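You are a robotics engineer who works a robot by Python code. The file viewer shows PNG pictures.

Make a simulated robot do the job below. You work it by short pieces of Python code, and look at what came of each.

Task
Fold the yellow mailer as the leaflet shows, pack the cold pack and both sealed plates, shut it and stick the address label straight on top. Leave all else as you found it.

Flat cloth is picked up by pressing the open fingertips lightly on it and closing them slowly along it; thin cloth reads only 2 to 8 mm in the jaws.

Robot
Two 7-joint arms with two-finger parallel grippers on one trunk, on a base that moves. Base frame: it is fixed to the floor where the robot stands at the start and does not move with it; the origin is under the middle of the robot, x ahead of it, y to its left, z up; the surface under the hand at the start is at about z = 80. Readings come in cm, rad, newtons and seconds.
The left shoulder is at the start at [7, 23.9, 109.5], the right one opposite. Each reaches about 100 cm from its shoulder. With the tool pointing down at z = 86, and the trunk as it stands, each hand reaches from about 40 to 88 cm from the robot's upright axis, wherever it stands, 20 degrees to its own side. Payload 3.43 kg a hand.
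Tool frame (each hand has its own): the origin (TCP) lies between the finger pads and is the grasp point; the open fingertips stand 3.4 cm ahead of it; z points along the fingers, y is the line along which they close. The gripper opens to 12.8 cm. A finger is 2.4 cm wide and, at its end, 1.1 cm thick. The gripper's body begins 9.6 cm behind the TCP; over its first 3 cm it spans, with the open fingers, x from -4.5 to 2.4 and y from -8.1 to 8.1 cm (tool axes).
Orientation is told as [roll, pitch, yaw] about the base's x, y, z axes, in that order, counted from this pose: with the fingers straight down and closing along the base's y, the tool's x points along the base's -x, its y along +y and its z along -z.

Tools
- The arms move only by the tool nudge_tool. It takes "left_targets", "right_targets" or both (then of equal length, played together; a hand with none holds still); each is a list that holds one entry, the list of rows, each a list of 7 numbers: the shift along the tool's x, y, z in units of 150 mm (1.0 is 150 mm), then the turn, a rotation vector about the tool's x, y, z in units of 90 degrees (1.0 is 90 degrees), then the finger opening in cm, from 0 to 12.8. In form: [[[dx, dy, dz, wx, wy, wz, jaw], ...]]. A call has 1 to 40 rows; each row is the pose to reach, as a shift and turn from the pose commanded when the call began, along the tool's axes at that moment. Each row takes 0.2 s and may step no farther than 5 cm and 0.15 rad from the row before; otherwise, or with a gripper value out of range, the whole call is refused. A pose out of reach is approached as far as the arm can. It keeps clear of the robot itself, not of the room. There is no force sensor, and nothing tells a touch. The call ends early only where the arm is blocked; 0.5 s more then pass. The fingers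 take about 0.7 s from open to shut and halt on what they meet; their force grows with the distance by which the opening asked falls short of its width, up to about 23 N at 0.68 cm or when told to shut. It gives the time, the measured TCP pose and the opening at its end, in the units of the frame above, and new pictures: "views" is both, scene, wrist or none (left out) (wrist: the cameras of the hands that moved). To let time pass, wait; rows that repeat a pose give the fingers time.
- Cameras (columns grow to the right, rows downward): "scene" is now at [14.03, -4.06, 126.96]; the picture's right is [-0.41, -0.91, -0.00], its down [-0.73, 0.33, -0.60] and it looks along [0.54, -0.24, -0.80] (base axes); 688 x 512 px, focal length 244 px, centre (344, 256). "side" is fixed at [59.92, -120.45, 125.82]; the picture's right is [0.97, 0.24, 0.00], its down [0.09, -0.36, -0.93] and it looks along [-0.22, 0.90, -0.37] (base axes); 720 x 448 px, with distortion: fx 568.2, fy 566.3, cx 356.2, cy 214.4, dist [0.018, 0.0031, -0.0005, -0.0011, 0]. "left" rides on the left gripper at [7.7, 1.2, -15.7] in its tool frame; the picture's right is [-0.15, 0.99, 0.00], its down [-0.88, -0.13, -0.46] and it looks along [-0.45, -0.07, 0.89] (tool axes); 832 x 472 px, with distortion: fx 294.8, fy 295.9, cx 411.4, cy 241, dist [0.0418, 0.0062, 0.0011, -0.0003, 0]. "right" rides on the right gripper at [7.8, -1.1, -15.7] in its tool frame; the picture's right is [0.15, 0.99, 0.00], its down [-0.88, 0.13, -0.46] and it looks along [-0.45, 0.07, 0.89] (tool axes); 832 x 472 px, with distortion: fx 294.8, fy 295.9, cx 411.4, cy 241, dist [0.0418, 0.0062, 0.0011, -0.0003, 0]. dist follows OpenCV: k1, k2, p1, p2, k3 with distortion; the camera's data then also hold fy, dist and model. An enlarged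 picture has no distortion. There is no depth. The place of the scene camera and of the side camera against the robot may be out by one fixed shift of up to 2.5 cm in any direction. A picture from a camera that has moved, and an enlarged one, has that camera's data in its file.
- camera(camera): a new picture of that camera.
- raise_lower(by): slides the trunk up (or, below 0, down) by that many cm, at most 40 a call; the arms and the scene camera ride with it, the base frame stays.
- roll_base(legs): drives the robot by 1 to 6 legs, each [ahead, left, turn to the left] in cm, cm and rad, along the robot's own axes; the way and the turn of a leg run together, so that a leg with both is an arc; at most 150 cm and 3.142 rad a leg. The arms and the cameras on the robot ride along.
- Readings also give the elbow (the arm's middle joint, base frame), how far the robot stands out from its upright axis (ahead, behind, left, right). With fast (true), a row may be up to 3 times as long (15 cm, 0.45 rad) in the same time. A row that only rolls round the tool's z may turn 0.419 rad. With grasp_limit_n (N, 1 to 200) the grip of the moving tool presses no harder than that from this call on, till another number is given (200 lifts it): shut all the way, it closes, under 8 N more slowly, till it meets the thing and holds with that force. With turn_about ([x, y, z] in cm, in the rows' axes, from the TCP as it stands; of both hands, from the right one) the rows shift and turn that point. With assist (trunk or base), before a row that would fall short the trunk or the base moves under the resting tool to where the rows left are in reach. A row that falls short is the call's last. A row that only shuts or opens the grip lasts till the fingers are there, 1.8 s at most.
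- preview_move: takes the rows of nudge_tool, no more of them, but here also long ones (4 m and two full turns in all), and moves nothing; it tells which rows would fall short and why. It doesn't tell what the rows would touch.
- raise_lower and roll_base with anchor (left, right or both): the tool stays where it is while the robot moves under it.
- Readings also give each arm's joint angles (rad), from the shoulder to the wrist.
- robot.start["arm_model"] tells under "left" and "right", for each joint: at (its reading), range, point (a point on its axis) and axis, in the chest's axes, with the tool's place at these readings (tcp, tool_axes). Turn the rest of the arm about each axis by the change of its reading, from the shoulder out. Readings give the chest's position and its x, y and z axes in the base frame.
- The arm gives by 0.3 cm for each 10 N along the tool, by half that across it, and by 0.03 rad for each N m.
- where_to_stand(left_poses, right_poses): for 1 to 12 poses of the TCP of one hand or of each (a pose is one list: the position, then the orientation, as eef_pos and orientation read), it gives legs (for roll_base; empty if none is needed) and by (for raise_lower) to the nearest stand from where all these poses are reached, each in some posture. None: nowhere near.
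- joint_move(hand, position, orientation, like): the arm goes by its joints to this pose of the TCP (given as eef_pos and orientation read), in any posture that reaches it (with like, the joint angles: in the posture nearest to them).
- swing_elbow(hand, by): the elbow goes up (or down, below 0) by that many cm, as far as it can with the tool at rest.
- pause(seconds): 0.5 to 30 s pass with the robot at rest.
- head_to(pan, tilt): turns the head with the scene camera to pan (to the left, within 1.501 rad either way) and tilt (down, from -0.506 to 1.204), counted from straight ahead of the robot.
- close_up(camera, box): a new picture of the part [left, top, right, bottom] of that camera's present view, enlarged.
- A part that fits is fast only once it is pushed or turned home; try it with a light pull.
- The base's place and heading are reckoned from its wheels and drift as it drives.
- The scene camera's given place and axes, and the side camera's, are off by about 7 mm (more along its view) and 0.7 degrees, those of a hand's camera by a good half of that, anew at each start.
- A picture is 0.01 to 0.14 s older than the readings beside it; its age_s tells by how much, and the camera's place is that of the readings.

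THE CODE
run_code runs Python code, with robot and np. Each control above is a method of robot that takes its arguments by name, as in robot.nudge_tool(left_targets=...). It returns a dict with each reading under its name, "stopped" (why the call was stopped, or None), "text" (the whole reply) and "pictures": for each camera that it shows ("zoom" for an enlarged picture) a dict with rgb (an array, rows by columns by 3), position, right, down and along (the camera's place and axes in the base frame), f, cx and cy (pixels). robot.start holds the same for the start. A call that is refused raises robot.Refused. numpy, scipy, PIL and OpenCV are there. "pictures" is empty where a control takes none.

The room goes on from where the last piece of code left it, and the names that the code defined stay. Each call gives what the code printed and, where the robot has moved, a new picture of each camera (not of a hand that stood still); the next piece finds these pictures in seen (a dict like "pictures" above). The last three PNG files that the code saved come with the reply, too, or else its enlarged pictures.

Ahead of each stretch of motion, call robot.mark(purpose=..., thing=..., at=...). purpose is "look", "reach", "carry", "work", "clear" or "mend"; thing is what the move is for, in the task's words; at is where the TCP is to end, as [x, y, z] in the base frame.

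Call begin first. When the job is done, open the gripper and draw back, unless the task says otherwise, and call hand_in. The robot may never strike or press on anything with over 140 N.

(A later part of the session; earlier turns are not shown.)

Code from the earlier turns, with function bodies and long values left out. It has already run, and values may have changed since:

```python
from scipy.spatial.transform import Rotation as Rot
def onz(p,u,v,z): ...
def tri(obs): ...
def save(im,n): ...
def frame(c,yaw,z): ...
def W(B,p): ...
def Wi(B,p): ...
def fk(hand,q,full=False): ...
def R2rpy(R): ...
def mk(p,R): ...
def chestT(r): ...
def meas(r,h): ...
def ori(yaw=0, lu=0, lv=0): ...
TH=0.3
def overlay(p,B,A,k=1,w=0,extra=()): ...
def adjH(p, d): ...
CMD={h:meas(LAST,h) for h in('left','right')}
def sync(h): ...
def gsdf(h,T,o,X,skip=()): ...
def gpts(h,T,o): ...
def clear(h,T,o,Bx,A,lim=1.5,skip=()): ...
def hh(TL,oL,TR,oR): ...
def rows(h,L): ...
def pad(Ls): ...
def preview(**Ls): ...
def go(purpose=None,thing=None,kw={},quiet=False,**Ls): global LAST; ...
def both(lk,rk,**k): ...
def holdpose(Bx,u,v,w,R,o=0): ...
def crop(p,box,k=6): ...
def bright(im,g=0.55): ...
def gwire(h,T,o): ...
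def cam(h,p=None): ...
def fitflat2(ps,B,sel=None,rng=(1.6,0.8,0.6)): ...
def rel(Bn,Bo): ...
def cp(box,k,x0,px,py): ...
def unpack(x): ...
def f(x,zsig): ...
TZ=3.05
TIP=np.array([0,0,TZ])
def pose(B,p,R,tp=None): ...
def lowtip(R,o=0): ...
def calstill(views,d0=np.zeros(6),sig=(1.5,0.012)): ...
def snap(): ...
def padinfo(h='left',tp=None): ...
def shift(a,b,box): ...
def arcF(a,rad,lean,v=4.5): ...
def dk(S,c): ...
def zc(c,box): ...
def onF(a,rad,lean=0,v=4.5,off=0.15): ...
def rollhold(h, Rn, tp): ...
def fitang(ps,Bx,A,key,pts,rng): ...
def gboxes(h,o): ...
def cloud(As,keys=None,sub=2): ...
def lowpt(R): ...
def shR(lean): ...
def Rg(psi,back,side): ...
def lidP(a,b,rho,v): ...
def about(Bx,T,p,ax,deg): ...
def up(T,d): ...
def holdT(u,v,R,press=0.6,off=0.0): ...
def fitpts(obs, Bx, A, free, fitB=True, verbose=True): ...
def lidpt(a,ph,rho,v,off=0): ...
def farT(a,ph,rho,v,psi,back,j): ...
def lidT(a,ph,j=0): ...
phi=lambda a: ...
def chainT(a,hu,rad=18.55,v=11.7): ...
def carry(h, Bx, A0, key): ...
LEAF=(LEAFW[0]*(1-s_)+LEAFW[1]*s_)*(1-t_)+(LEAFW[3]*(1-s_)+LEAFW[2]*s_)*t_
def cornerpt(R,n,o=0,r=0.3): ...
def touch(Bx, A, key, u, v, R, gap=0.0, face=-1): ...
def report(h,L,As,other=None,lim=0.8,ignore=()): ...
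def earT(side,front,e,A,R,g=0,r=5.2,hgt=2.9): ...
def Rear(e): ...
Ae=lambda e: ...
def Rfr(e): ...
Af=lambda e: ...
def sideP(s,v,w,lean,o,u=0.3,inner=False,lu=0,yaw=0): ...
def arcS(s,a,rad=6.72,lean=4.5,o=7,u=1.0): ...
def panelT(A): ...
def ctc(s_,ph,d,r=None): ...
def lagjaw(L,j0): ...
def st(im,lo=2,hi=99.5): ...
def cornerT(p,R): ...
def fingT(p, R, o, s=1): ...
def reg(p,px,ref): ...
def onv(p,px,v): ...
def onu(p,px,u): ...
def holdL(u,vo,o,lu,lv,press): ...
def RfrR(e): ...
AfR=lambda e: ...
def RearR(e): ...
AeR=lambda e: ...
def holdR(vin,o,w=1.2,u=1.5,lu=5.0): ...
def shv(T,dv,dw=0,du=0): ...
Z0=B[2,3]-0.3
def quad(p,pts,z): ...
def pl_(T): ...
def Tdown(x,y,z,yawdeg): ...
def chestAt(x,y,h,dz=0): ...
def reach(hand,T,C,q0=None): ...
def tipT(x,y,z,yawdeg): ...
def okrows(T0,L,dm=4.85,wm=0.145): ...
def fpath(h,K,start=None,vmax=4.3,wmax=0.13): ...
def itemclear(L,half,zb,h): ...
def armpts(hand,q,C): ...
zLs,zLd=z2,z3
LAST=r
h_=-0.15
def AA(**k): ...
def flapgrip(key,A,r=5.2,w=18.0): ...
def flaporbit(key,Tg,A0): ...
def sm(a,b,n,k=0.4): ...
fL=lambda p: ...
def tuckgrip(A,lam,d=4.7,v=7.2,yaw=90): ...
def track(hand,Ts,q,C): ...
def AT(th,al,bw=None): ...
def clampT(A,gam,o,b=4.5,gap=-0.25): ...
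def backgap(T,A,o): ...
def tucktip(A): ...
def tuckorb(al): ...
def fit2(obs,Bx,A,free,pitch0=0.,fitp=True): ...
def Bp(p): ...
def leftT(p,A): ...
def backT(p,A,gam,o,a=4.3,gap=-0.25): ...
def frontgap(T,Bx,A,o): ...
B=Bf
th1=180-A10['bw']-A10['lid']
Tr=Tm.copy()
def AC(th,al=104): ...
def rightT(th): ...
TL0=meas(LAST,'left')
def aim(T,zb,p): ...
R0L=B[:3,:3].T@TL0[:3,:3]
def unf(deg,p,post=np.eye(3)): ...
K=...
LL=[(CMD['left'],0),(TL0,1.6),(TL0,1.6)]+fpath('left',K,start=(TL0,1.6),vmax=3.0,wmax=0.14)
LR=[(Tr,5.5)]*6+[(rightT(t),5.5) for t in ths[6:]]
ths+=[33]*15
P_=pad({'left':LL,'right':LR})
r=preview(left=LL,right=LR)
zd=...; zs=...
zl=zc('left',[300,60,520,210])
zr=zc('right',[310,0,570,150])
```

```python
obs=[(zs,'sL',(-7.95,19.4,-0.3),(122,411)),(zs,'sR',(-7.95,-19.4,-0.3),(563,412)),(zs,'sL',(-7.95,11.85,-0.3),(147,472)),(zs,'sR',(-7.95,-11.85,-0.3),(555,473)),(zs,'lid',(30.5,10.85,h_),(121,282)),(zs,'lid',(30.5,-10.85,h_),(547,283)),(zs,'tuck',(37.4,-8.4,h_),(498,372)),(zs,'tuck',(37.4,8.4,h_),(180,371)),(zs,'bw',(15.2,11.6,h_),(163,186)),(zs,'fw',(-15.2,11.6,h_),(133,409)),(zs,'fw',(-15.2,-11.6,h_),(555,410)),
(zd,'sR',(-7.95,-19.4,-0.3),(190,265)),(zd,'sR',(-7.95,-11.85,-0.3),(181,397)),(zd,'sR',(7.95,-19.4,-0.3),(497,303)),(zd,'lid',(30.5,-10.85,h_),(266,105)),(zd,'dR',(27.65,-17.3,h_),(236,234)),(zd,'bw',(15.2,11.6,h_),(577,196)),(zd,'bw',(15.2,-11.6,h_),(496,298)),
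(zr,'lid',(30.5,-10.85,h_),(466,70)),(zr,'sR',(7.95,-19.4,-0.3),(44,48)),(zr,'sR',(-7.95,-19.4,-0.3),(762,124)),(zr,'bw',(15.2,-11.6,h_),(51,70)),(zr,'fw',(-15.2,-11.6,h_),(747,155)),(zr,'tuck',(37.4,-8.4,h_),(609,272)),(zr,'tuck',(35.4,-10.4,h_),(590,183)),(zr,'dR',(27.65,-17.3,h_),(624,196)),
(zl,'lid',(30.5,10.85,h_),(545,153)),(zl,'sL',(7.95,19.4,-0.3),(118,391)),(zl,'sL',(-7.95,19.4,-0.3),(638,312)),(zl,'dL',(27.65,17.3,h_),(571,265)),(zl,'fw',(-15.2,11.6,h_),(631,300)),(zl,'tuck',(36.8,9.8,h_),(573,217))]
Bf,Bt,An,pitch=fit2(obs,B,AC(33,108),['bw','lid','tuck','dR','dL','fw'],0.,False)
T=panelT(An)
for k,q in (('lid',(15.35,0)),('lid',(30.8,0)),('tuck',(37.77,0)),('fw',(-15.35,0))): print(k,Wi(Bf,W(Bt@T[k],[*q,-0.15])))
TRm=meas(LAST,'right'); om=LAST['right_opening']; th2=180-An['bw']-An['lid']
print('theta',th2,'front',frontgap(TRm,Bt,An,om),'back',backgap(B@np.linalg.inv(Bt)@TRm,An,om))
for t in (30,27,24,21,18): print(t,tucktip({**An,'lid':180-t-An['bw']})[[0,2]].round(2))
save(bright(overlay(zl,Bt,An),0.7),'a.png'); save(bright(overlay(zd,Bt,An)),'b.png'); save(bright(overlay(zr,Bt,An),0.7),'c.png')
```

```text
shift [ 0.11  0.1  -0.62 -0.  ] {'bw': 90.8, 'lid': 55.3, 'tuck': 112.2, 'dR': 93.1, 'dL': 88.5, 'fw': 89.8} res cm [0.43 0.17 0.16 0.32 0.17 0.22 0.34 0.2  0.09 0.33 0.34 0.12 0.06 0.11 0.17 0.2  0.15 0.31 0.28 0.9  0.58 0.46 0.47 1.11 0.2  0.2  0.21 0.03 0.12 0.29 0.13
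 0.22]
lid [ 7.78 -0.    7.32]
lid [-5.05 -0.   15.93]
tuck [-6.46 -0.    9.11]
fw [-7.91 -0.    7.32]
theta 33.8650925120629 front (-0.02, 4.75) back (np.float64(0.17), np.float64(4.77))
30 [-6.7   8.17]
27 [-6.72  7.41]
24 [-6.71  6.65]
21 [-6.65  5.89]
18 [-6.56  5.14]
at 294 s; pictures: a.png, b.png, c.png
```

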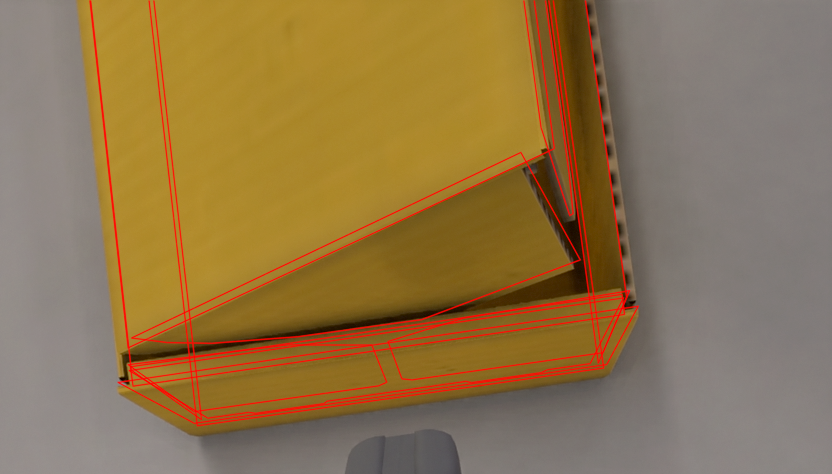

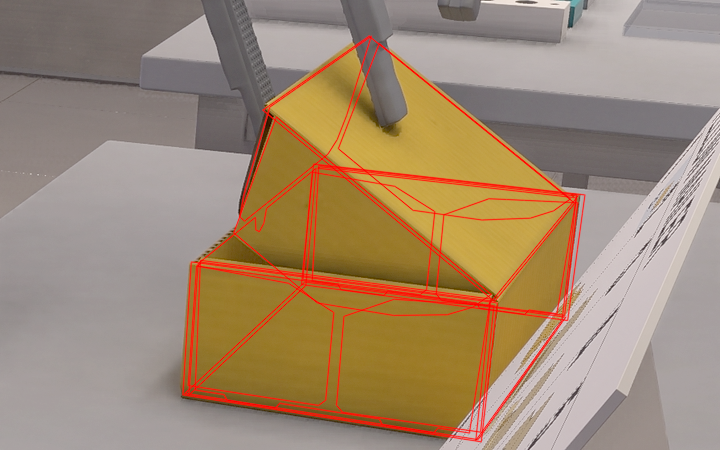

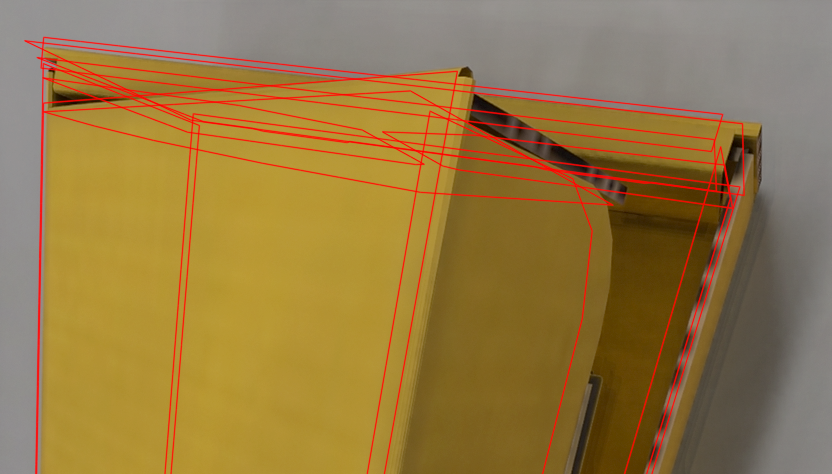

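```python
B=Bf; A10=dict(An); A10.update(dL=90.,dR=92.)
def AD(th,al=None):
    A=AA(lid=180-th-A10['bw'])
    if al is None:  # tuck leaning on the front wall
        for al in np.arange(85,115,0.25):
            A['tuck']=al; T=panelT(A)['tuck']; P=W(T,[[30.805+d,0,-TH] for d in np.linspace(0,6.97,15)]); P=P[P[:,2]<7.4]
            if len(P)==0 or P[:,0].min()>-7.76: break
    else: A['tuck']=al
    return A
GR=np.linalg.inv(B@panelT(A10)['lid'])@CMD['right']
rt=lambda th: B@panelT(AD(th,112))['lid']@GR
g_=backgap(CMD['right'],A10,5.58); gam0=np.degrees(np.arcsin((B[:3,:3].T@CMD['right'][:3,2])[0])); V0=Wi(B,W(CMD['right'],TIP))[1]; print(g_,gam0,V0)
LR=[(rt(t),5.5) for t in (31.5,28.5,25.5,23.3)]; SA=[AD(t,112) for t in (31.5,28.5,25.5,23.3)]
seq=[(21,24,6.15),(18,19,6.8),(14,16,7.3),(9.5,16,7.3),(5,16,7.3),(1.5,16,7.3),(-0.7,16,7.3),(-1.5,16,7.3)]
for t,gm,o in seq:
    A_=AD(t); LR.append((backT(0,A_,gm,o,a=float(g_[1]),gap=0.05),o)); SA.append(A_)
LR=lagjaw(LR,5.5); SA.append(SA[-1]); LR+=[LR[-1]]*2; SA+=[SA[-1]]*2
for i,((T,j),A_) in enumerate(zip(LR,SA)):
    j2=LR[min(i+1,len(LR)-1)][1]; print(i,round(180-A_['bw']-A_['lid'],1),A_['tuck'],Wi(B,W(T,TIP)),clear('right',T,j2,B,A_,1.0))
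print(okrows(CMD['right'],LR)); r=preview(right=LR)
if 'every row' in r['text'] and okrows(CMD['right'],LR):
    go('work','mailer lid',right=LR)
    S=snap(); zs=zc('scene',[275,215,380,305]); zd=zc('side',[450,100,570,200]); zl=zc('left',[300,60,520,210])
    save(bright(zs['rgb']),'a.png'); save(bright(zl['rgb'],0.7),'b.png'); save(bright(zd['rgb']),'c.png')
```

```text
(np.float64(0.24), np.float64(4.84)) 22.86384331054875 -1.1281815983561982
0 31.5 112 [-3.58 -1.13 11.87] {'lid': (0.09, 'tip'), 'tuck': (-0.12, 'tip')}
1 28.5 112 [-3.8  -1.13 11.27] {'lid': (0.09, 'tip'), 'tuck': (-0.12, 'tip')}
2 25.5 112 [-3.99 -1.13 10.66] {'lid': (0.09, 'tip'), 'tuck': (-0.12, 'tip')}
3 23.3 112 [-4.11 -1.13 10.21] {'fw': (0.76, 'tip'), 'lid': (0.09, 'tip'), 'tuck': (-0.12, 'tip')}
4 21.0 103.25 [-4.92 -1.13  9.95] {'lid': (-0.02, 'tip'), 'tuck': (0.4, 'tip')}
5 18.0 102.5 [-5.56 -1.13  9.59] {'lid': (0.02, 'tip')}
6 14.0 101.0 [-6.12 -1.13  9.  ] {'lid': (0.04, 'tip')}
7 9.5 98.5 [-6.32 -1.13  8.19] {'lid': (0.05, 'tip')}
8 5.0 95.5 [-6.47 -1.13  7.37] {'lid': (0.06, 'tip')}
9 1.5 98.75 [-6.54 -1.13  6.72] {'lid': (0.06, 'tip')}
10 -0.7 114.75 [-6.56 -1.13  6.32] {'lid': (0.06, 'tip')}
11 -1.5 114.75 [-6.56 -1.13  6.17] {'lid': (0.06, 'tip')}
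12 -1.5 114.75 [-6.56 -1.13  6.17] {'lid': (0.06, 'tip')}
13 -1.5 114.75 [-6.56 -1.13  6.17] {'lid': (0.06, 'tip')}
14 -1.5 114.75 [-6.56 -1.13  6.17] {'lid': (0.06, 'tip')}
False
every row is in reach
at 294 s; pictures: scene, side
```

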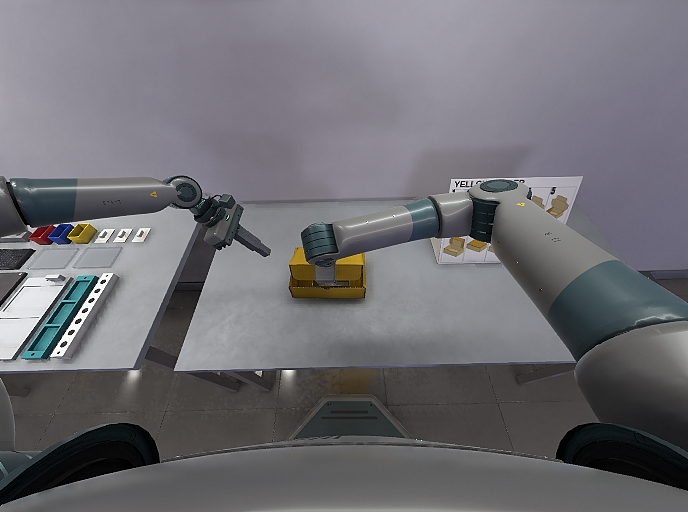

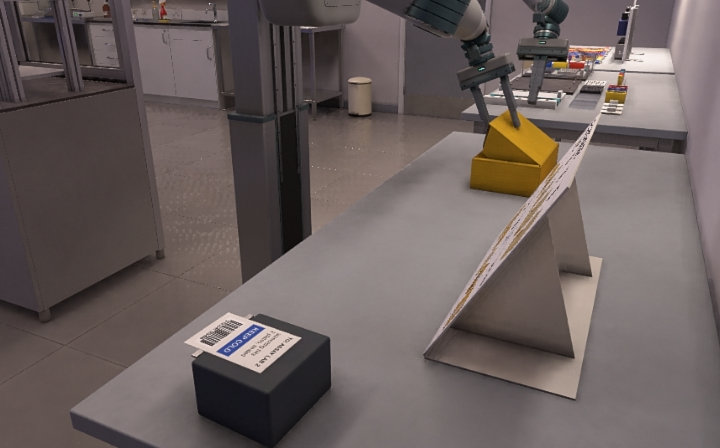

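```python
LR=[(rt(t),5.5) for t in (31.5,28.5,25.5,23.3)]
seq=[(21.3,27,6.2),(18.7,21,6.9),(15,17,7.3),(10.5,16,7.3),(6,16,7.3),(2,16,7.3),(-0.5,16,7.3),(-1.4,16,7.3)]
SA=[]
for t,gm,o in seq:
    bw=np.interp(t,[0,20],[89.3,A10['bw']]); A_=AA(bw=bw,lid=180-t-bw,tuck=90+min(t,20)*0.62); LR.append((backT(0,A_,gm,o,a=float(g_[1]),gap=0.05),o)); SA.append(A_)
    print(t,clear('right',LR[-1][0],o,B,A_,1.2))
LR=lagjaw(LR,5.5); LR+=[LR[-1]]*2
print(okrows(CMD['right'],LR))
if okrows(CMD['right'],LR):
    go('work','mailer lid',right=LR)
    S=snap(); zs=zc('scene',[275,215,380,305]); zd=zc('side',[450,100,570,200]); zl=zc('left',[300,60,520,210])
    save(bright(zs['rgb']),'a.png'); save(bright(zl['rgb'],0.7),'b.png'); save(bright(zd['rgb']),'c.png')
```

```text
21.3 {'fw': (0.69, 'tip'), 'lid': (-0.03, 'tip'), 'tuck': (0.13, 'tip')}
18.7 {'fw': (1.15, 'tip'), 'lid': (0.01, 'tip')}
15 {'lid': (0.03, 'tip')}
10.5 {'lid': (0.05, 'tip')}
6 {'lid': (0.06, 'tip')}
2 {'lid': (0.06, 'tip')}
-0.5 {'lid': (0.06, 'tip')}
-1.4 {'lid': (0.06, 'tip')}
True
t 297.0 rows 15 chest z 137.41
right tip(box) [-6.35 -1.21  6.16] meas-cmd [ 0.02 -0.08 -0.03] rot [-0.23 -0.22  0.18] jaw 7.35 q [ 1.16  0.15 -1.78  1.78  0.82 -1.46  0.2 ]
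at 297 s; pictures: scene, right, side, a.png, b.png, c.png
```

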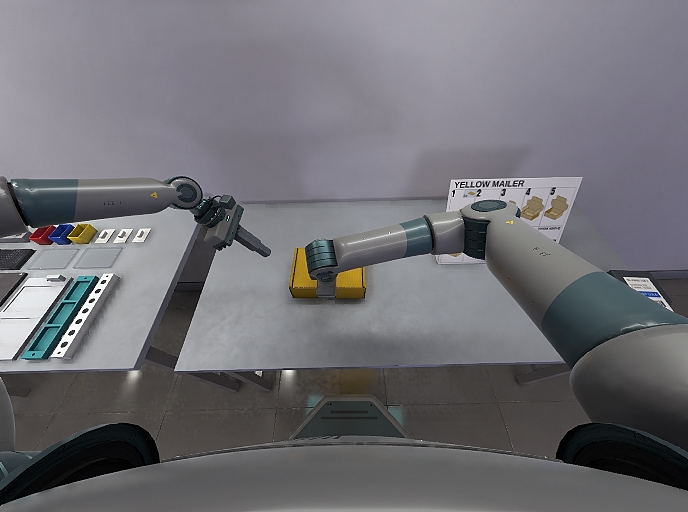

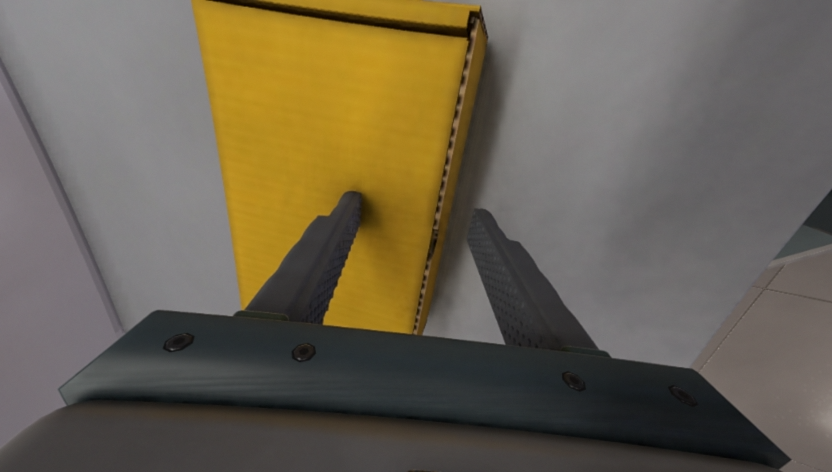

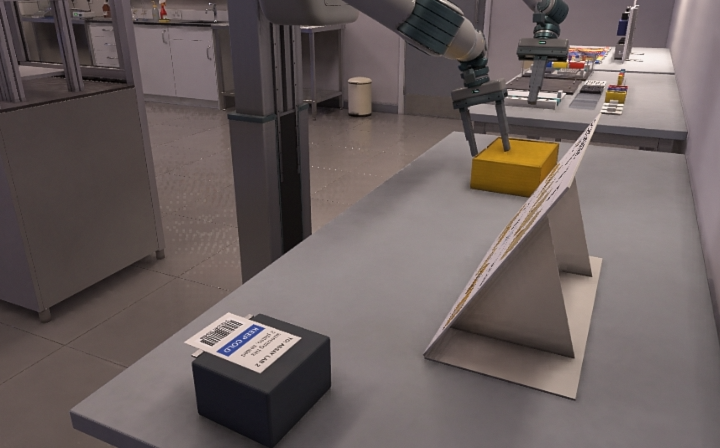

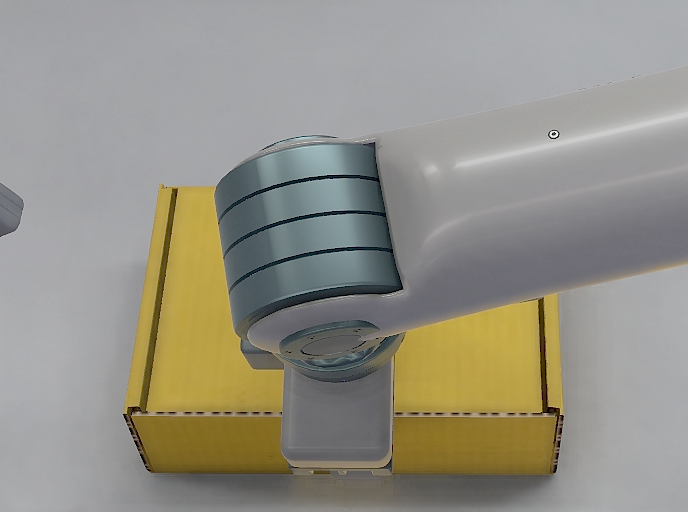

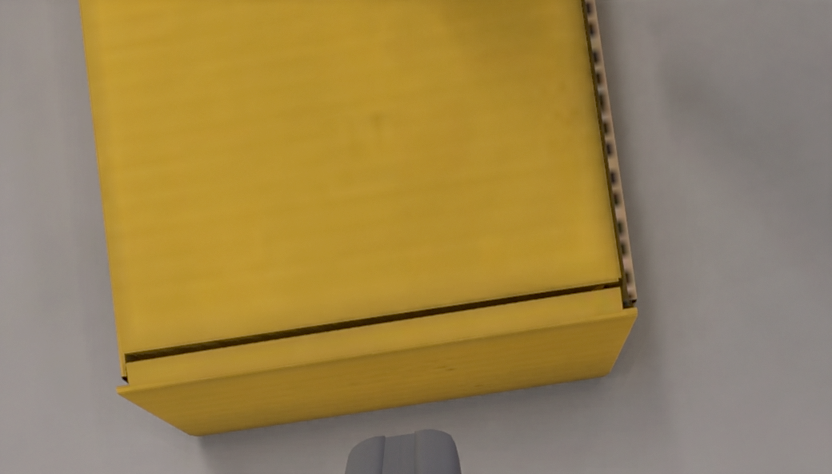

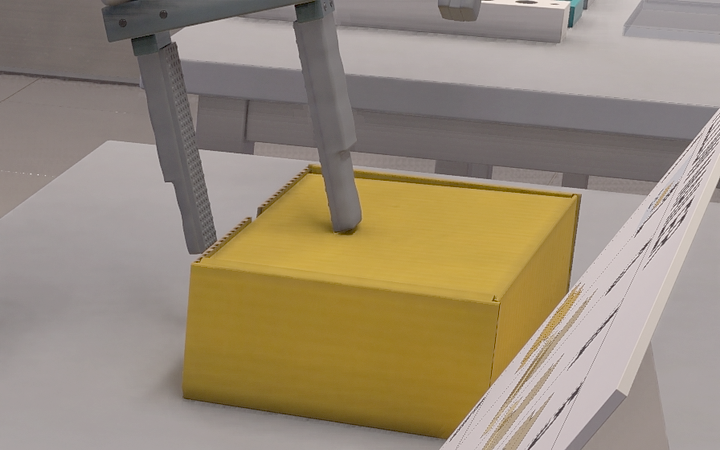

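```python
T0=CMD['right']
LR=[(shv(T0,0,d,-0.1*d),7.3) for d in (0.35,1.1,2.2)]
go('clear','mailer lid',right=LR)
S=snap(); zs=zc('scene',[275,215,380,305]); zd=zc('side',[450,100,570,200]); zl=zc('left',[300,60,520,210])
save(bright(zs['rgb']),'a.png'); save(bright(zl['rgb'],0.7),'b.png'); save(bright(zd['rgb']),'c.png')
```

```text
t 298.4 rows 3 chest z 137.41
right tip(box) [-6.56 -1.    8.3 ] meas-cmd [ 0.03  0.13 -0.09] rot [-0.29 -0.22  0.12] jaw 7.3 q [ 1.18  0.15 -1.76  1.82  0.85 -1.49  0.21]
at 298 s; pictures: scene, right, side, a.png, b.png, c.png
```

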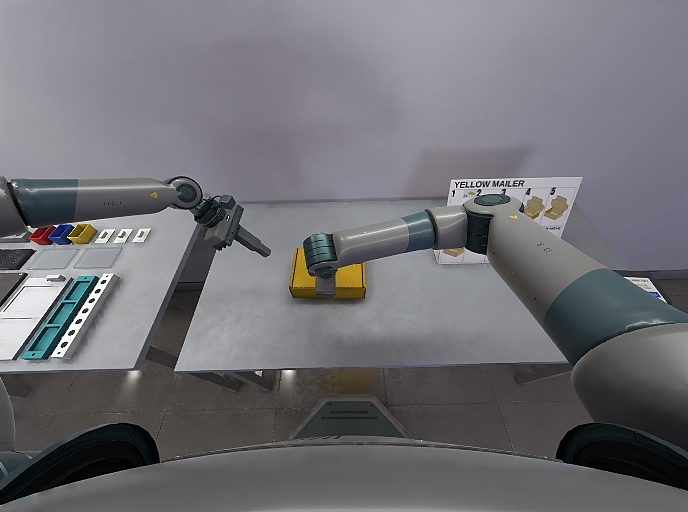

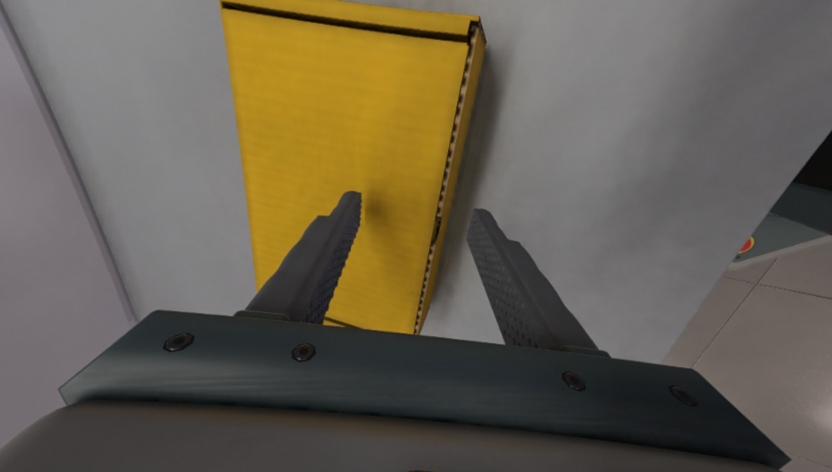

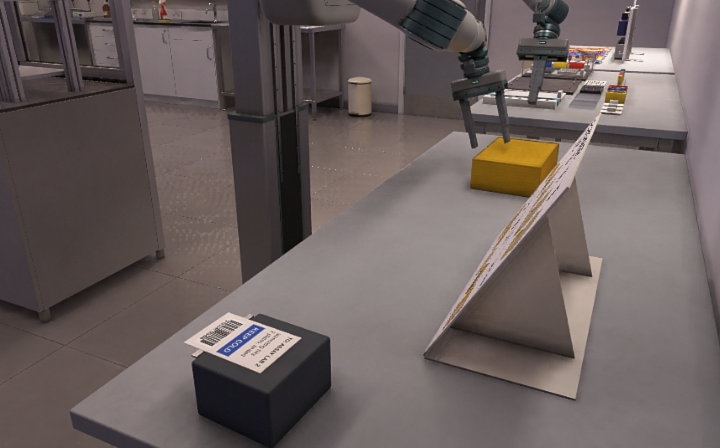

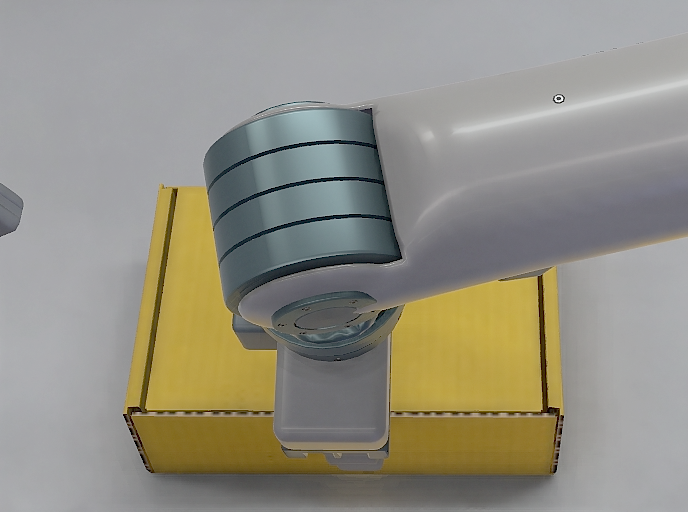

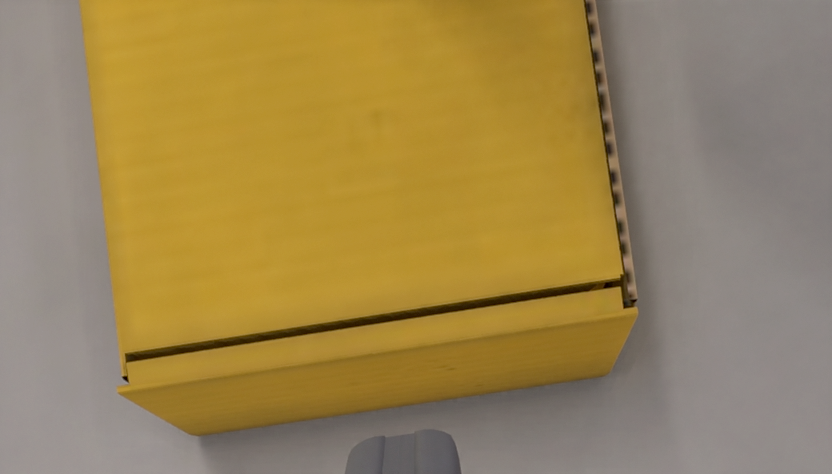

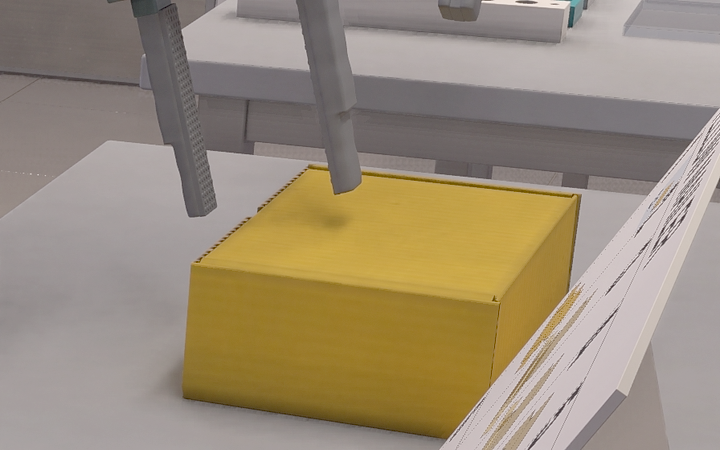

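```python
zLd2=zc('side',[170,295,340,400]); zlf=zc('scene',[500,225,570,270])
save(bright(zLd2['rgb'],0.7),'a.png'); save(bright(zLs['rgb'],0.7),'b.png'); save(bright(zlf['rgb'],0.9),'c.png')
cs=[(254,149),(441,157),(527,426),(323,416)]; cd=[(477,137),(360,237),(144,149),(270,64)]
zLs_=dict(zLs); zLs_['position']=np.array(zLs['position'])
LC=[]
for a,b in zip(cs,cd):
    X,res=tri([(zLs_,*a),(zLd,*b)]); LC.append(X); print(X,res)
LC=np.array(LC); e=np.diff(np.vstack([LC,LC[:1]]),axis=0); print(np.linalg.norm(e,axis=1),np.degrees(np.arctan2(e[:,1],e[:,0])))
print(zLs['position'],zLd['position'],zLd2['position'])
```

```text
[ 39.2  -67.42  88.21] [0.41 0.41]
[ 37.02 -74.68  88.25] [0.43 0.43]
[ 26.14 -71.32  88.23] [0.41 0.41]
[ 28.31 -64.09  88.21] [0.4 0.4]
[ 7.59 11.39  7.55 11.39] [-106.66  162.82   73.34  -16.99]
[ 13.99 -23.5  156.04] [  59.54 -120.72  126.7 ] [  59.54 -120.72  126.7 ]
at 298 s; pictures: a.png, b.png, c.png
```

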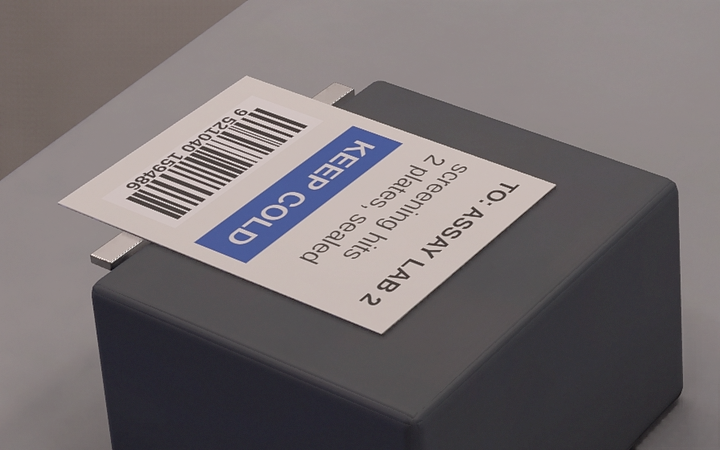

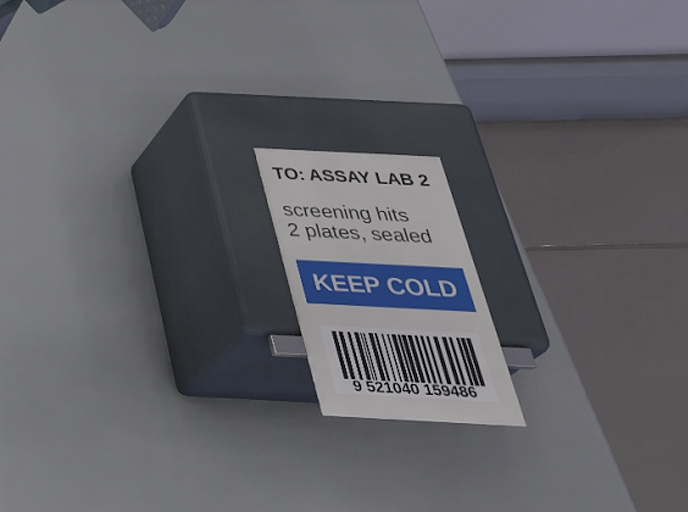

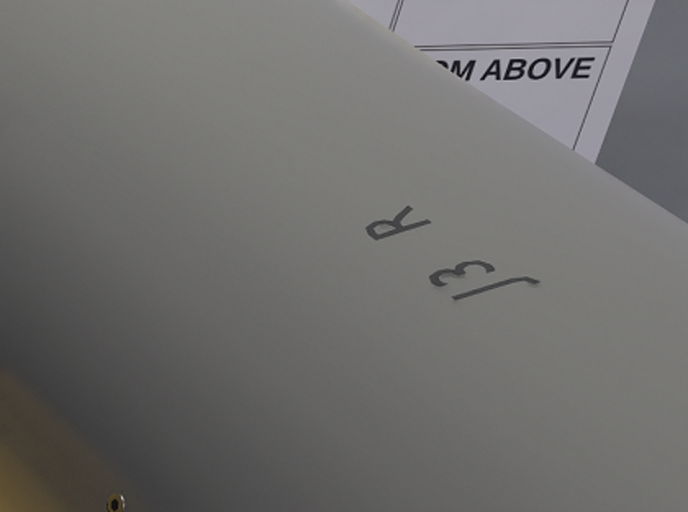

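```python
LN=(LC[2]+LC[3])/2; LYAW=np.radians(-16.9); BL=frame(LN[:2],LYAW,88.22)   # label frame: origin mid of near edge, x toward far edge
def labT(p,pitch=0,yaw=0,Bx=None): return pose(BL if Bx is None else Bx,p,Rot.from_euler('z',yaw,degrees=True).as_matrix()@Rot.from_euler('y',-(90-pitch),degrees=True).as_matrix()@ori(90))
print(np.round(labT([0,0,0])[:3,:3],2))
x,y,hd=LAST['robot x, y, heading']; print(x,y,hd,LAST['chest position'])
C=chestT(LAST)
for dz in (0,-5,-10,-15,-20):
    Cc=up(C,dz); out=[]
    for T in (labT([1.8,0,0]),labT([1.8,0,0],10),labT([-6,0,1]),labT([1.8,0,0],0,-20),labT([-3.9,-2,9.0],8,0,B),labT([-3.9,-2,9.0],8,-20,B)):
        q,e,m,j=reach('right',T,Cc); out.append((e,m,j))
    print(dz,out)
print(W(C,fk('right',np.array(LAST['right_joint angles']),True)[1]).round(1))
w=robot.where_to_stand(right_poses=[list(map(float,np.r_[T[:3,3],R2rpy(T[:3,:3])])) for T in (labT([1.8,0,0]),labT([-6,0,1]),labT([-3.9,-2,9.0],8,0,B))]) if 'R2rpy' in globals() else None
print(w and w['text']); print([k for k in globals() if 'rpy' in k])
```

```text
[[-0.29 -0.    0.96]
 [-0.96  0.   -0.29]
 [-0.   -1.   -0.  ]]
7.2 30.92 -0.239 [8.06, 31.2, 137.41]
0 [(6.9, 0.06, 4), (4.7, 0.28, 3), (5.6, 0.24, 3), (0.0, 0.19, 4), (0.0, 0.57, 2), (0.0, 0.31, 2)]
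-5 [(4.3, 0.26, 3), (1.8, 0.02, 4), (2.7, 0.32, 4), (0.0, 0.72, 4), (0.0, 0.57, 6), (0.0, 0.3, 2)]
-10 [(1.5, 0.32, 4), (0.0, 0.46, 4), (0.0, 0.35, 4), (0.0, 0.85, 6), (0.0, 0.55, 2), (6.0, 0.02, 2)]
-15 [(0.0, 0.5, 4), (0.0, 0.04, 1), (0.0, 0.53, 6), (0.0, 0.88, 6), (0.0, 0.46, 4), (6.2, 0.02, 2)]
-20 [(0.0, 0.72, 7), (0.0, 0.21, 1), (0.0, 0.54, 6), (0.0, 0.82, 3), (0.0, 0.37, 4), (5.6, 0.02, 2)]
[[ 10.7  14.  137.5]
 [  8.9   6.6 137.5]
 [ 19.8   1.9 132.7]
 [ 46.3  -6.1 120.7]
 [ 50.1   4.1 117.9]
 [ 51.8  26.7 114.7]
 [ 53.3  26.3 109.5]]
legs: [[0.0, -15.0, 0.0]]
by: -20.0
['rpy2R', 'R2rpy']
at 298 s; pictures: scene, side
```

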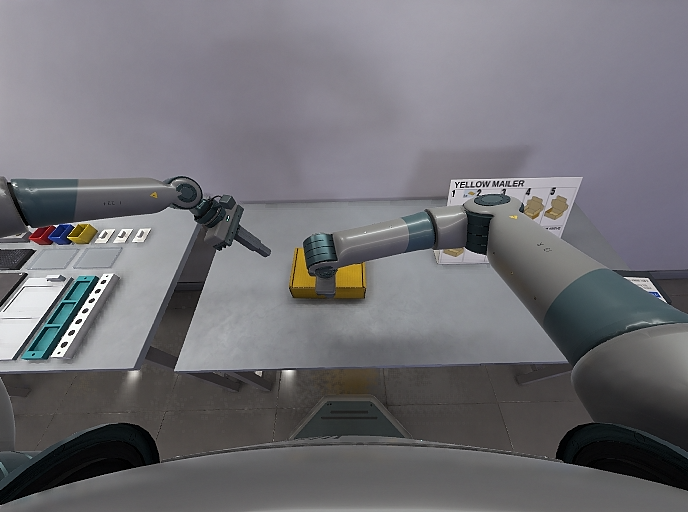

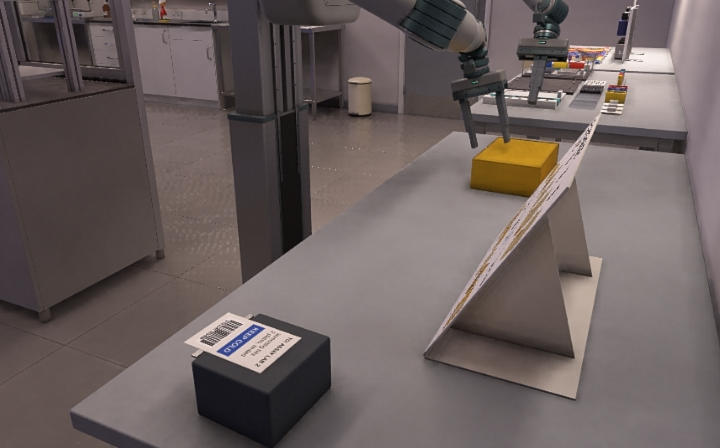

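```python
sync('right'); T0=CMD['right']
DZ=20
Tpre=labT([-4.5,0,1.6],13)
K=[(shv(T0,-2,5,-1),6),(pose(B,[-12,-25,22],ori(90,-35)),4),(pose(B,[-22,-65,29],ori(89,-62)),2.6),(up(Tpre,DZ),2.6)]
LR=fpath('right',K,vmax=4.3,wmax=0.12); print(len(LR))
print([round(gsdf('right',T,j,LEAF)[0]) for T,j in LR])
preview(right=LR)
rest=[labT([1.6,0,0],2),labT([-3,0,3],6),labT([-3,8,8],8),labT([-10,-45,15],8,0,B),labT([-4.2,-2,12],8,0,B),labT([-4.2,-2,8.9],8,0,B),labT([-10,-2,9.2],8,0,B)]
preview(right=K+[(up(T,DZ),0) for T in rest])
preview(left=[(up(CMD['left'],DZ),0),(up(pose(B,[4.8,-2,7.6],ori(90,0,20)),DZ),0),(up(pose(B,[-4,-2,7.6],ori(90,0,20)),DZ),0)])
o=track('right',[T for T,j in LR]+[up(T,DZ) for T,j in fpath('right',[(T,0) for T in rest],start=(Tpre,0))],np.array(LAST['right_joint angles']),chestT(LAST))
for q,e,w_ in o[::4]: print(q.round(2),'elbow',e.round(0),'wrist',w_.round(0))
```

```text
30
[38, 38, 37, 36, 35, 33, 31, 30, 29, 28, 28, 30, 31, 33, 35, 36, 38, 39, 39, 40, 40, 39, 39, 39, 39, 39, 39, 39, 39, 40]
right hand would fall short: row 9, 10, 11, 12, 13, 14, 15, 16, 17, 18, 19, 20, 21, 22, 23, 24, 25, 26, 27, 28, 29, 30 (row 9: joint 4 at its end (1 is at the shoulder); short by 3.5 cm and 0.052 rad; another posture of the arm reaches the last pose; with assist the robot looks for a place from which the rows are in reach)
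right hand would fall short: row 2, 3, 4, 5, 6, 7, 8, 9, 10, 11 (row 2: joint 4 at its end (1 is at the shoulder); short by 4.7 cm and 0.07 rad; another posture of the arm reaches the last pose; with assist the robot looks for a place from which the rows are in reach)
every row is in reach
[ 1.21  0.17 -1.74  1.87  0.88 -1.52  0.22] elbow [-11. -35.  41.] wrist [-14.  -2.  36.]
[ 1.29  0.33 -1.74  2.2   0.83 -1.65  0.34] elbow [-11. -41.  45.] wrist [-19.  -9.  42.]
[ 1.33  0.69 -1.87  2.59  0.54 -1.72  0.37] elbow [-16. -55.  48.] wrist [-26. -23.  44.]
[ 1.33  1.31 -2.06  2.8   0.08 -1.46  0.13] elbow [-37. -72.  52.] wrist [-35. -39.  44.]
[ 1.33  2.07 -2.07  2.6  -0.15 -0.57 -0.08] elbow [-68. -70.  60.] wrist [-43. -55.  44.]
[ 1.55  2.28 -2.09  2.16 -0.26  0.02 -0.04] elbow [-76. -66.  56.] wrist [-46. -70.  41.]
[ 1.81  2.23 -2.12  1.68 -0.24  0.41 -0.09] elbow [-73. -67.  50.] wrist [-46. -84.  38.]
[ 2.09  2.08 -2.26  1.17 -0.18  0.72 -0.17] elbow [-65. -70.  46.] wrist [-45. -95.  36.]
[ 2.67  2.05 -2.64  0.81 -0.11  0.91 -0.35] elbow [-56. -70.  39.] wrist [-39. -97.  29.]
[ 2.07  2.11 -2.18  1.3  -0.11  0.66 -0.21] elbow [-66. -70.  46.] wrist [-43. -93.  38.]
[ 1.95  2.24 -2.12  1.79 -0.15  0.31 -0.19] elbow [-72. -67.  46.] wrist [-42. -81.  39.]
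[ 1.98  2.29 -2.25  2.2  -0.19 -0.06 -0.23] elbow [-73. -65.  45.] wrist [-40. -67.  39.]
[ 2.22  2.23 -2.63  2.53 -0.3  -0.54 -0.3 ] elbow [-68. -66.  40.] wrist [-38. -52.  39.]
[ 2.89  2.35 -3.45  2.71 -0.44 -1.11 -0.59] elbow [-55. -61.  26.] wrist [-35. -36.  39.]
[ 3.19  2.92 -3.92  2.57 -0.76 -1.34 -0.95] elbow [-46. -38.  15.] wrist [-33. -18.  38.]
[ 3.24  3.19 -4.08  2.29 -0.98 -1.32 -0.92] elbow [-44. -26.  15.] wrist [-31.  -5.  37.]
[ 3.22  3.2  -4.11  2.16 -1.05 -1.25 -0.79] elbow [-46. -26.  15.] wrist [-31.  -2.  33.]
at 298 s; pictures: scene, side
```

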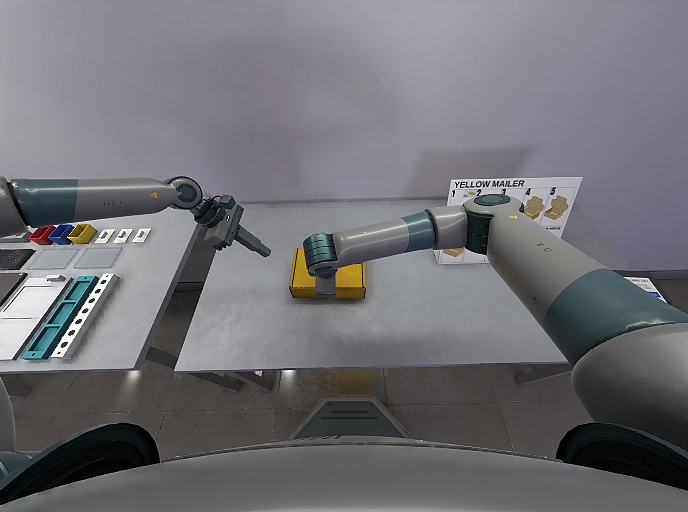

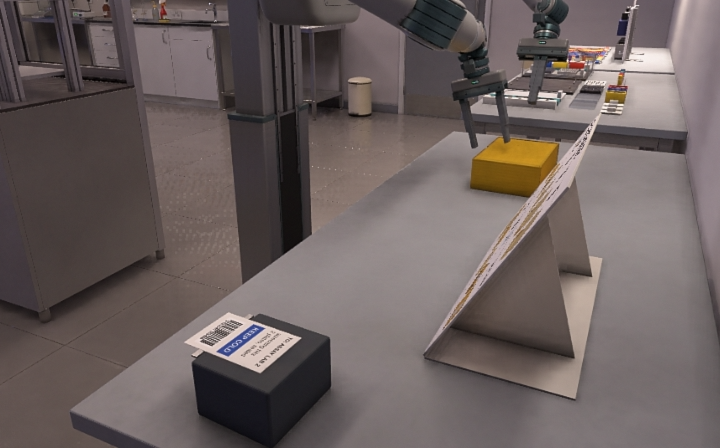

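```python
C=chestT(LAST)
sh=Wi(B,W(C,fk('right',np.array(LAST['right_joint angles']),True)[1][1])); print('shoulder',sh, 'label near edge in box',Wi(B,BL[:3,3]))
def route_out():
    return [(shv(T0,-2,3.5,0),6),(pose(B,[-3,-16,12],ori(90,-48)),4),(pose(B,[-3.5,-36,11],ori(90,-72)),2.6),(pose(B,[-13,-68,11],ori(88.5,-76)),2.6),(Tpre,2.6)]
def route_back():
    return [(labT([-1,0,1.8],5),0),(labT([-2,8,4.5],8),0),(pose(B,[-10,-66,12],ori(89,-82)),0),(pose(B,[-2.5,-36,12],ori(90,-82)),0),(pose(B,[-3.5,-12,12.5],ori(90,-82)),0),(labT([-4.2,-2,11],8,0,B),0)]
Lo=fpath('right',route_out(),vmax=4.4,wmax=0.125); Lb=fpath('right',route_back(),start=(labT([1.6,0,0],2),0),vmax=4.0)
for dz in (-14,-16,-18):
    Cc=up(C,dz); s_=W(Cc,fk('right',np.array(LAST['right_joint angles']),True)[1][1])
    d=[np.linalg.norm(W(T,[0,0,-23.45])-s_) for T,j in Lo+[(labT([1.6,0,0],2),0)]+Lb]
    print(dz,len(Lo),len(Lb),round(min(d),1),round(max(d),1))
for q4 in (2.51,2.3,0.9,0.6,0.03):
    q=np.array(LAST['right_joint angles']); q[3]=q4; P=fk('right',q,True)[1]; print(q4,np.linalg.norm(P[5]-P[1]).round(1))
def labpts(T,ov=1.6): return W(T,[[sx*3.8,0,TZ-ov+l] for sx in(-1,1) for l in (0,11.4)])
print('leaf gripper',min(gsdf('right',T,j,LEAF)[0] for T,j in Lo+Lb),'label',min(np.linalg.norm(LEAF[:,None]-labpts(T)[None],axis=2).min() for T,j in Lb))
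print('low',[round(gpts('right',T,j)[:,2].min()-Z0,1) for T,j in Lo+Lb])
Ac=AA(bw=90.,lid=90.,tuck=90.); print([clear('right',T,j,B,Ac,2) for T,j in Lo[:8]+Lb[-6:]])
print(onz(dk(S,'side'),160,258,0),onz(dk(S,'side'),45,318,0))
```

```text
shoulder [-50.65 -31.16  56.86] label near edge in box [-14.1  -98.39   7.55]
-14 30 31 31.4 75.6
-16 30 31 30.1 74.7
-18 30 31 29.0 73.8
2.51 31.2
2.3 38.1
0.9 71.8
0.6 75.1
0.03 76.6
leaf gripper 13.48 label 4.533550182132061
low [np.float64(9.9), np.float64(10.9), np.float64(10.7), np.float64(10.5), np.float64(10.3), np.float64(10.2), np.float64(10.0), np.float64(9.9), np.float64(9.7), np.float64(9.4), np.float64(9.2), np.float64(9.0), np.float64(8.7), np.float64(8.6), np.float64(8.4), np.float64(8.3), np.float64(8.2), np.float64(8.0), np.float64(7.9), np.float64(7.8), np.float64(7.7), np.float64(7.6), np.float64(7.4), np.float64(7.2), np.float64(6.9), np.float64(6.7), np.float64(6.4), np.float64(6.1), np.float64(5.9), np.float64(5.7), np.float64(3.0), np.float64(4.5), np.float64(5.9), np.float64(7.0), np.float64(7.4), np.float64(7.4), np.float64(7.4), np.float64(7.3), np.float64(7.3), np.float64(7.3), np.float64(7.3), np.float64(7.3), np.float64(7.3), np.float64(7.3), np.float64(7.3), np.float64(7.3), np.float64(7.3), np.float64(7.3), np.float64(7.3), np.float64(7.3), np.float64(7.4), np.float64(7.5), np.float64(7.6), np.float64(7.7), np.float64(7.8), np.float64(7.8), np.float64(7.8), np.float64(7.6), np.float64(7.2), np.float64(6.8), np.float64(6.3)]
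[{}, {}, {}, {}, {}, {}, {}, {}, {}, {}, {}, {}, {}, {}]
[-98.28 105.78   0.  ] [-113.43   45.07    0.  ]
at 298 s; pictures: none, as the robot has not moved
```

```python
hd=LAST['robot x, y, heading'][2]
for SH in (20,24):
    dv=np.array([np.sin(hd),-np.cos(hd),0])*SH
    def shf(T,s=-1): T=T.copy(); T[:3,3]+=s*dv; return T
    out=[(pose(B,[-10,-45,12],ori(90,-40)),4),(pose(B,[-16,-75,11],ori(88.5,-65)),2.6),(Tpre,2.6),(labT([1.6,0,0],2),0),(labT([-1,0,1.8],5),0),(labT([-2,8,4.5],8),0),(pose(B,[-11,-66,12],ori(89,-82)),0),(pose(B,[-7,-30,12],ori(90,-82)),0),(labT([-4.2,-2,11],8,0,B),0),(labT([-4.2,-2,8.9],8,0,B),0),(labT([-11,-2,9.5],8,0,B),0)]
    print(SH,end=' '); preview(right=[(shf(T),j) for T,j in out])
    Cc=shf(C,1); q=np.array(LAST['right_joint angles'])
    for T,j in (out[2],out[3],out[7],out[9]):
        q,e,m,jj=reach('right',T,Cc,q); print('   ',q.round(2),e,m,jj)
    preview(left=[(shf(pose(B,[4.8,-2,7.6],ori(90,0,25))),0),(shf(pose(B,[-4,-2,7.6],ori(90,0,25))),0)])
```

```text
20 right hand would fall short: row 9, 10, 11 (row 9: the arm would meet the robot's body; short by 4.7 cm and 0.0 rad; the last pose is in reach with the trunk moved by -80.0 cm; with assist the robot looks for a place from which the rows are in reach)
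    [ 0.18  1.45 -1.64  1.43 -1.51 -1.23  1.59] 0.0 0.77 6
    [ 0.1   1.25 -1.4   1.15 -1.59 -1.28  1.66] 0.0 0.73 6
    [ 0.09  0.32 -1.18  1.94 -1.19 -1.26 -0.15] 0.0 0.58 4
    [ 0.32 -0.32 -1.4   1.09 -1.18 -1.38  0.09] 0.0 0.08 2
every row is in reach
24 right hand would fall short: row 9, 10, 11 (row 9: the arm would meet the robot's body; short by 8.2 cm and 0.0 rad; no clear posture reaches the last pose from here; it does with the base 0.0 cm ahead and 10.0 to the left; it does with the tool turned by [0.14, 0.349, 0.367] rad about the base axes; with assist the robot looks for a place from which the rows are in reach)
    [ 0.18  1.45 -1.64  1.55 -1.47 -1.24  1.46] 0.0 0.76 6
    [ 0.09  1.26 -1.4   1.29 -1.56 -1.28  1.53] 0.0 0.73 6
    [ 0.09  0.22 -1.19  1.87 -1.21 -1.26 -0.18] 0.0 0.62 2
    [ 0.38 -0.38 -1.47  0.9  -1.12 -1.4   0.17] 4.3 0.02 2
every row is in reach
at 298 s; pictures: scene, side
```

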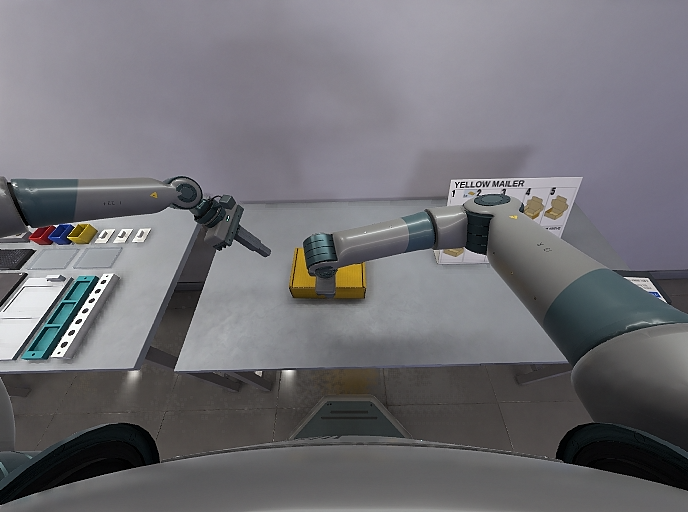

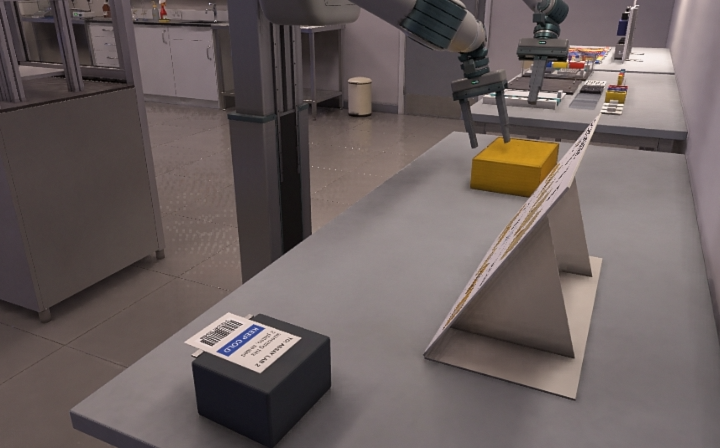

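```python
x,y,hd=LAST['robot x, y, heading']; F0=frame([x,y],hd,0)
def asfrom(T,bk,rt_,tn):
    F1=F0@frame([-bk,-rt_],tn,0); return F0@np.linalg.inv(F1)@T
for bk,rt_,tn in ((6,16,0),(8,18,0),(10,18,0),(4,18,0.1),(6,18,0.15),(0,18,0.2),(4,20,0.2)):
    r=robot.preview_move(right_targets=rows('right',[(asfrom(T,bk,rt_,tn),j) for T,j in out]))
    q=np.array(LAST['right_joint angles']); s=''
    for T,j in (out[2],out[3],out[7],out[9],out[10]):
        q,e,m,jj=reach('right',asfrom(T,bk,rt_,tn),C,q); s+=f' | q4 {q[3]:.2f} e{e} m{m} j{jj}'
    rl=robot.preview_move(left_targets=rows('left',[(asfrom(pose(B,[4.8,-2,7.6],ori(90,0,25)),bk,rt_,tn),0)]))
    print(bk,rt_,tn,r['text'][:110],s,rl['text'][:30])
```

```text
6 16 0 every row is in reach  | q4 1.25 e0.0 m0.91 j6 | q4 0.90 e0.0 m0.83 j6 | q4 1.91 e0.0 m0.61 j4 | q4 1.13 e0.0 m0.16 j2 | q4 1.27 e0.0 m0.18 j2 every row is in reach
8 18 0 right hand would fall short: row 9, 10, 11 (row 9: the arm would meet the robot's body; short by 0.7 cm and 0.  | q4 1.30 e0.0 m0.93 j3 | q4 0.97 e0.0 m0.87 j6 | q4 1.85 e0.0 m0.67 j4 | q4 1.00 e0.0 m0.1 j2 | q4 1.16 e0.0 m0.13 j2 every row is in reach
10 18 0 right hand would fall short: row 9, 10, 11 (row 9: the arm would meet the robot's body; short by 0.7 cm and 0.  | q4 1.28 e0.0 m0.93 j3 | q4 0.93 e0.0 m0.89 j4 | q4 1.81 e0.0 m0.7 j4 | q4 0.94 e0.0 m0.09 j2 | q4 1.13 e0.0 m0.12 j2 every row is in reach
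4 18 0.1 every row is in reach  | q4 1.32 e0.0 m0.71 j6 | q4 1.02 e0.0 m0.69 j6 | q4 1.96 e0.0 m0.56 j4 | q4 1.17 e0.0 m0.19 j2 | q4 1.29 e0.0 m0.19 j2 every row is in reach
6 18 0.15 every row is in reach  | q4 1.30 e0.0 m0.68 j6 | q4 0.98 e0.0 m0.68 j6 | q4 1.95 e0.0 m0.56 j4 | q4 1.17 e0.0 m0.22 j2 | q4 1.30 e0.0 m0.21 j2 every row is in reach
0 18 0.2 right hand would fall short: row 1, 2 (row 1: joint 4 at its end (1 is at the shoulder); short by 1.2 cm and 0  | q4 1.30 e0.0 m0.47 j6 | q4 1.02 e0.0 m0.52 j6 | q4 2.04 e0.0 m0.47 j4 | q4 1.30 e0.0 m0.24 j2 | q4 1.38 e0.0 m0.22 j2 every row is in reach
4 20 0.2 every row is in reach  | q4 1.36 e0.0 m0.56 j6 | q4 1.08 e0.0 m0.58 j6 | q4 1.97 e0.0 m0.54 j4 | q4 1.17 e0.0 m0.2 j2 | q4 1.28 e0.0 m0.19 j2 every row is in reach
at 298 s; pictures: scene, side
```

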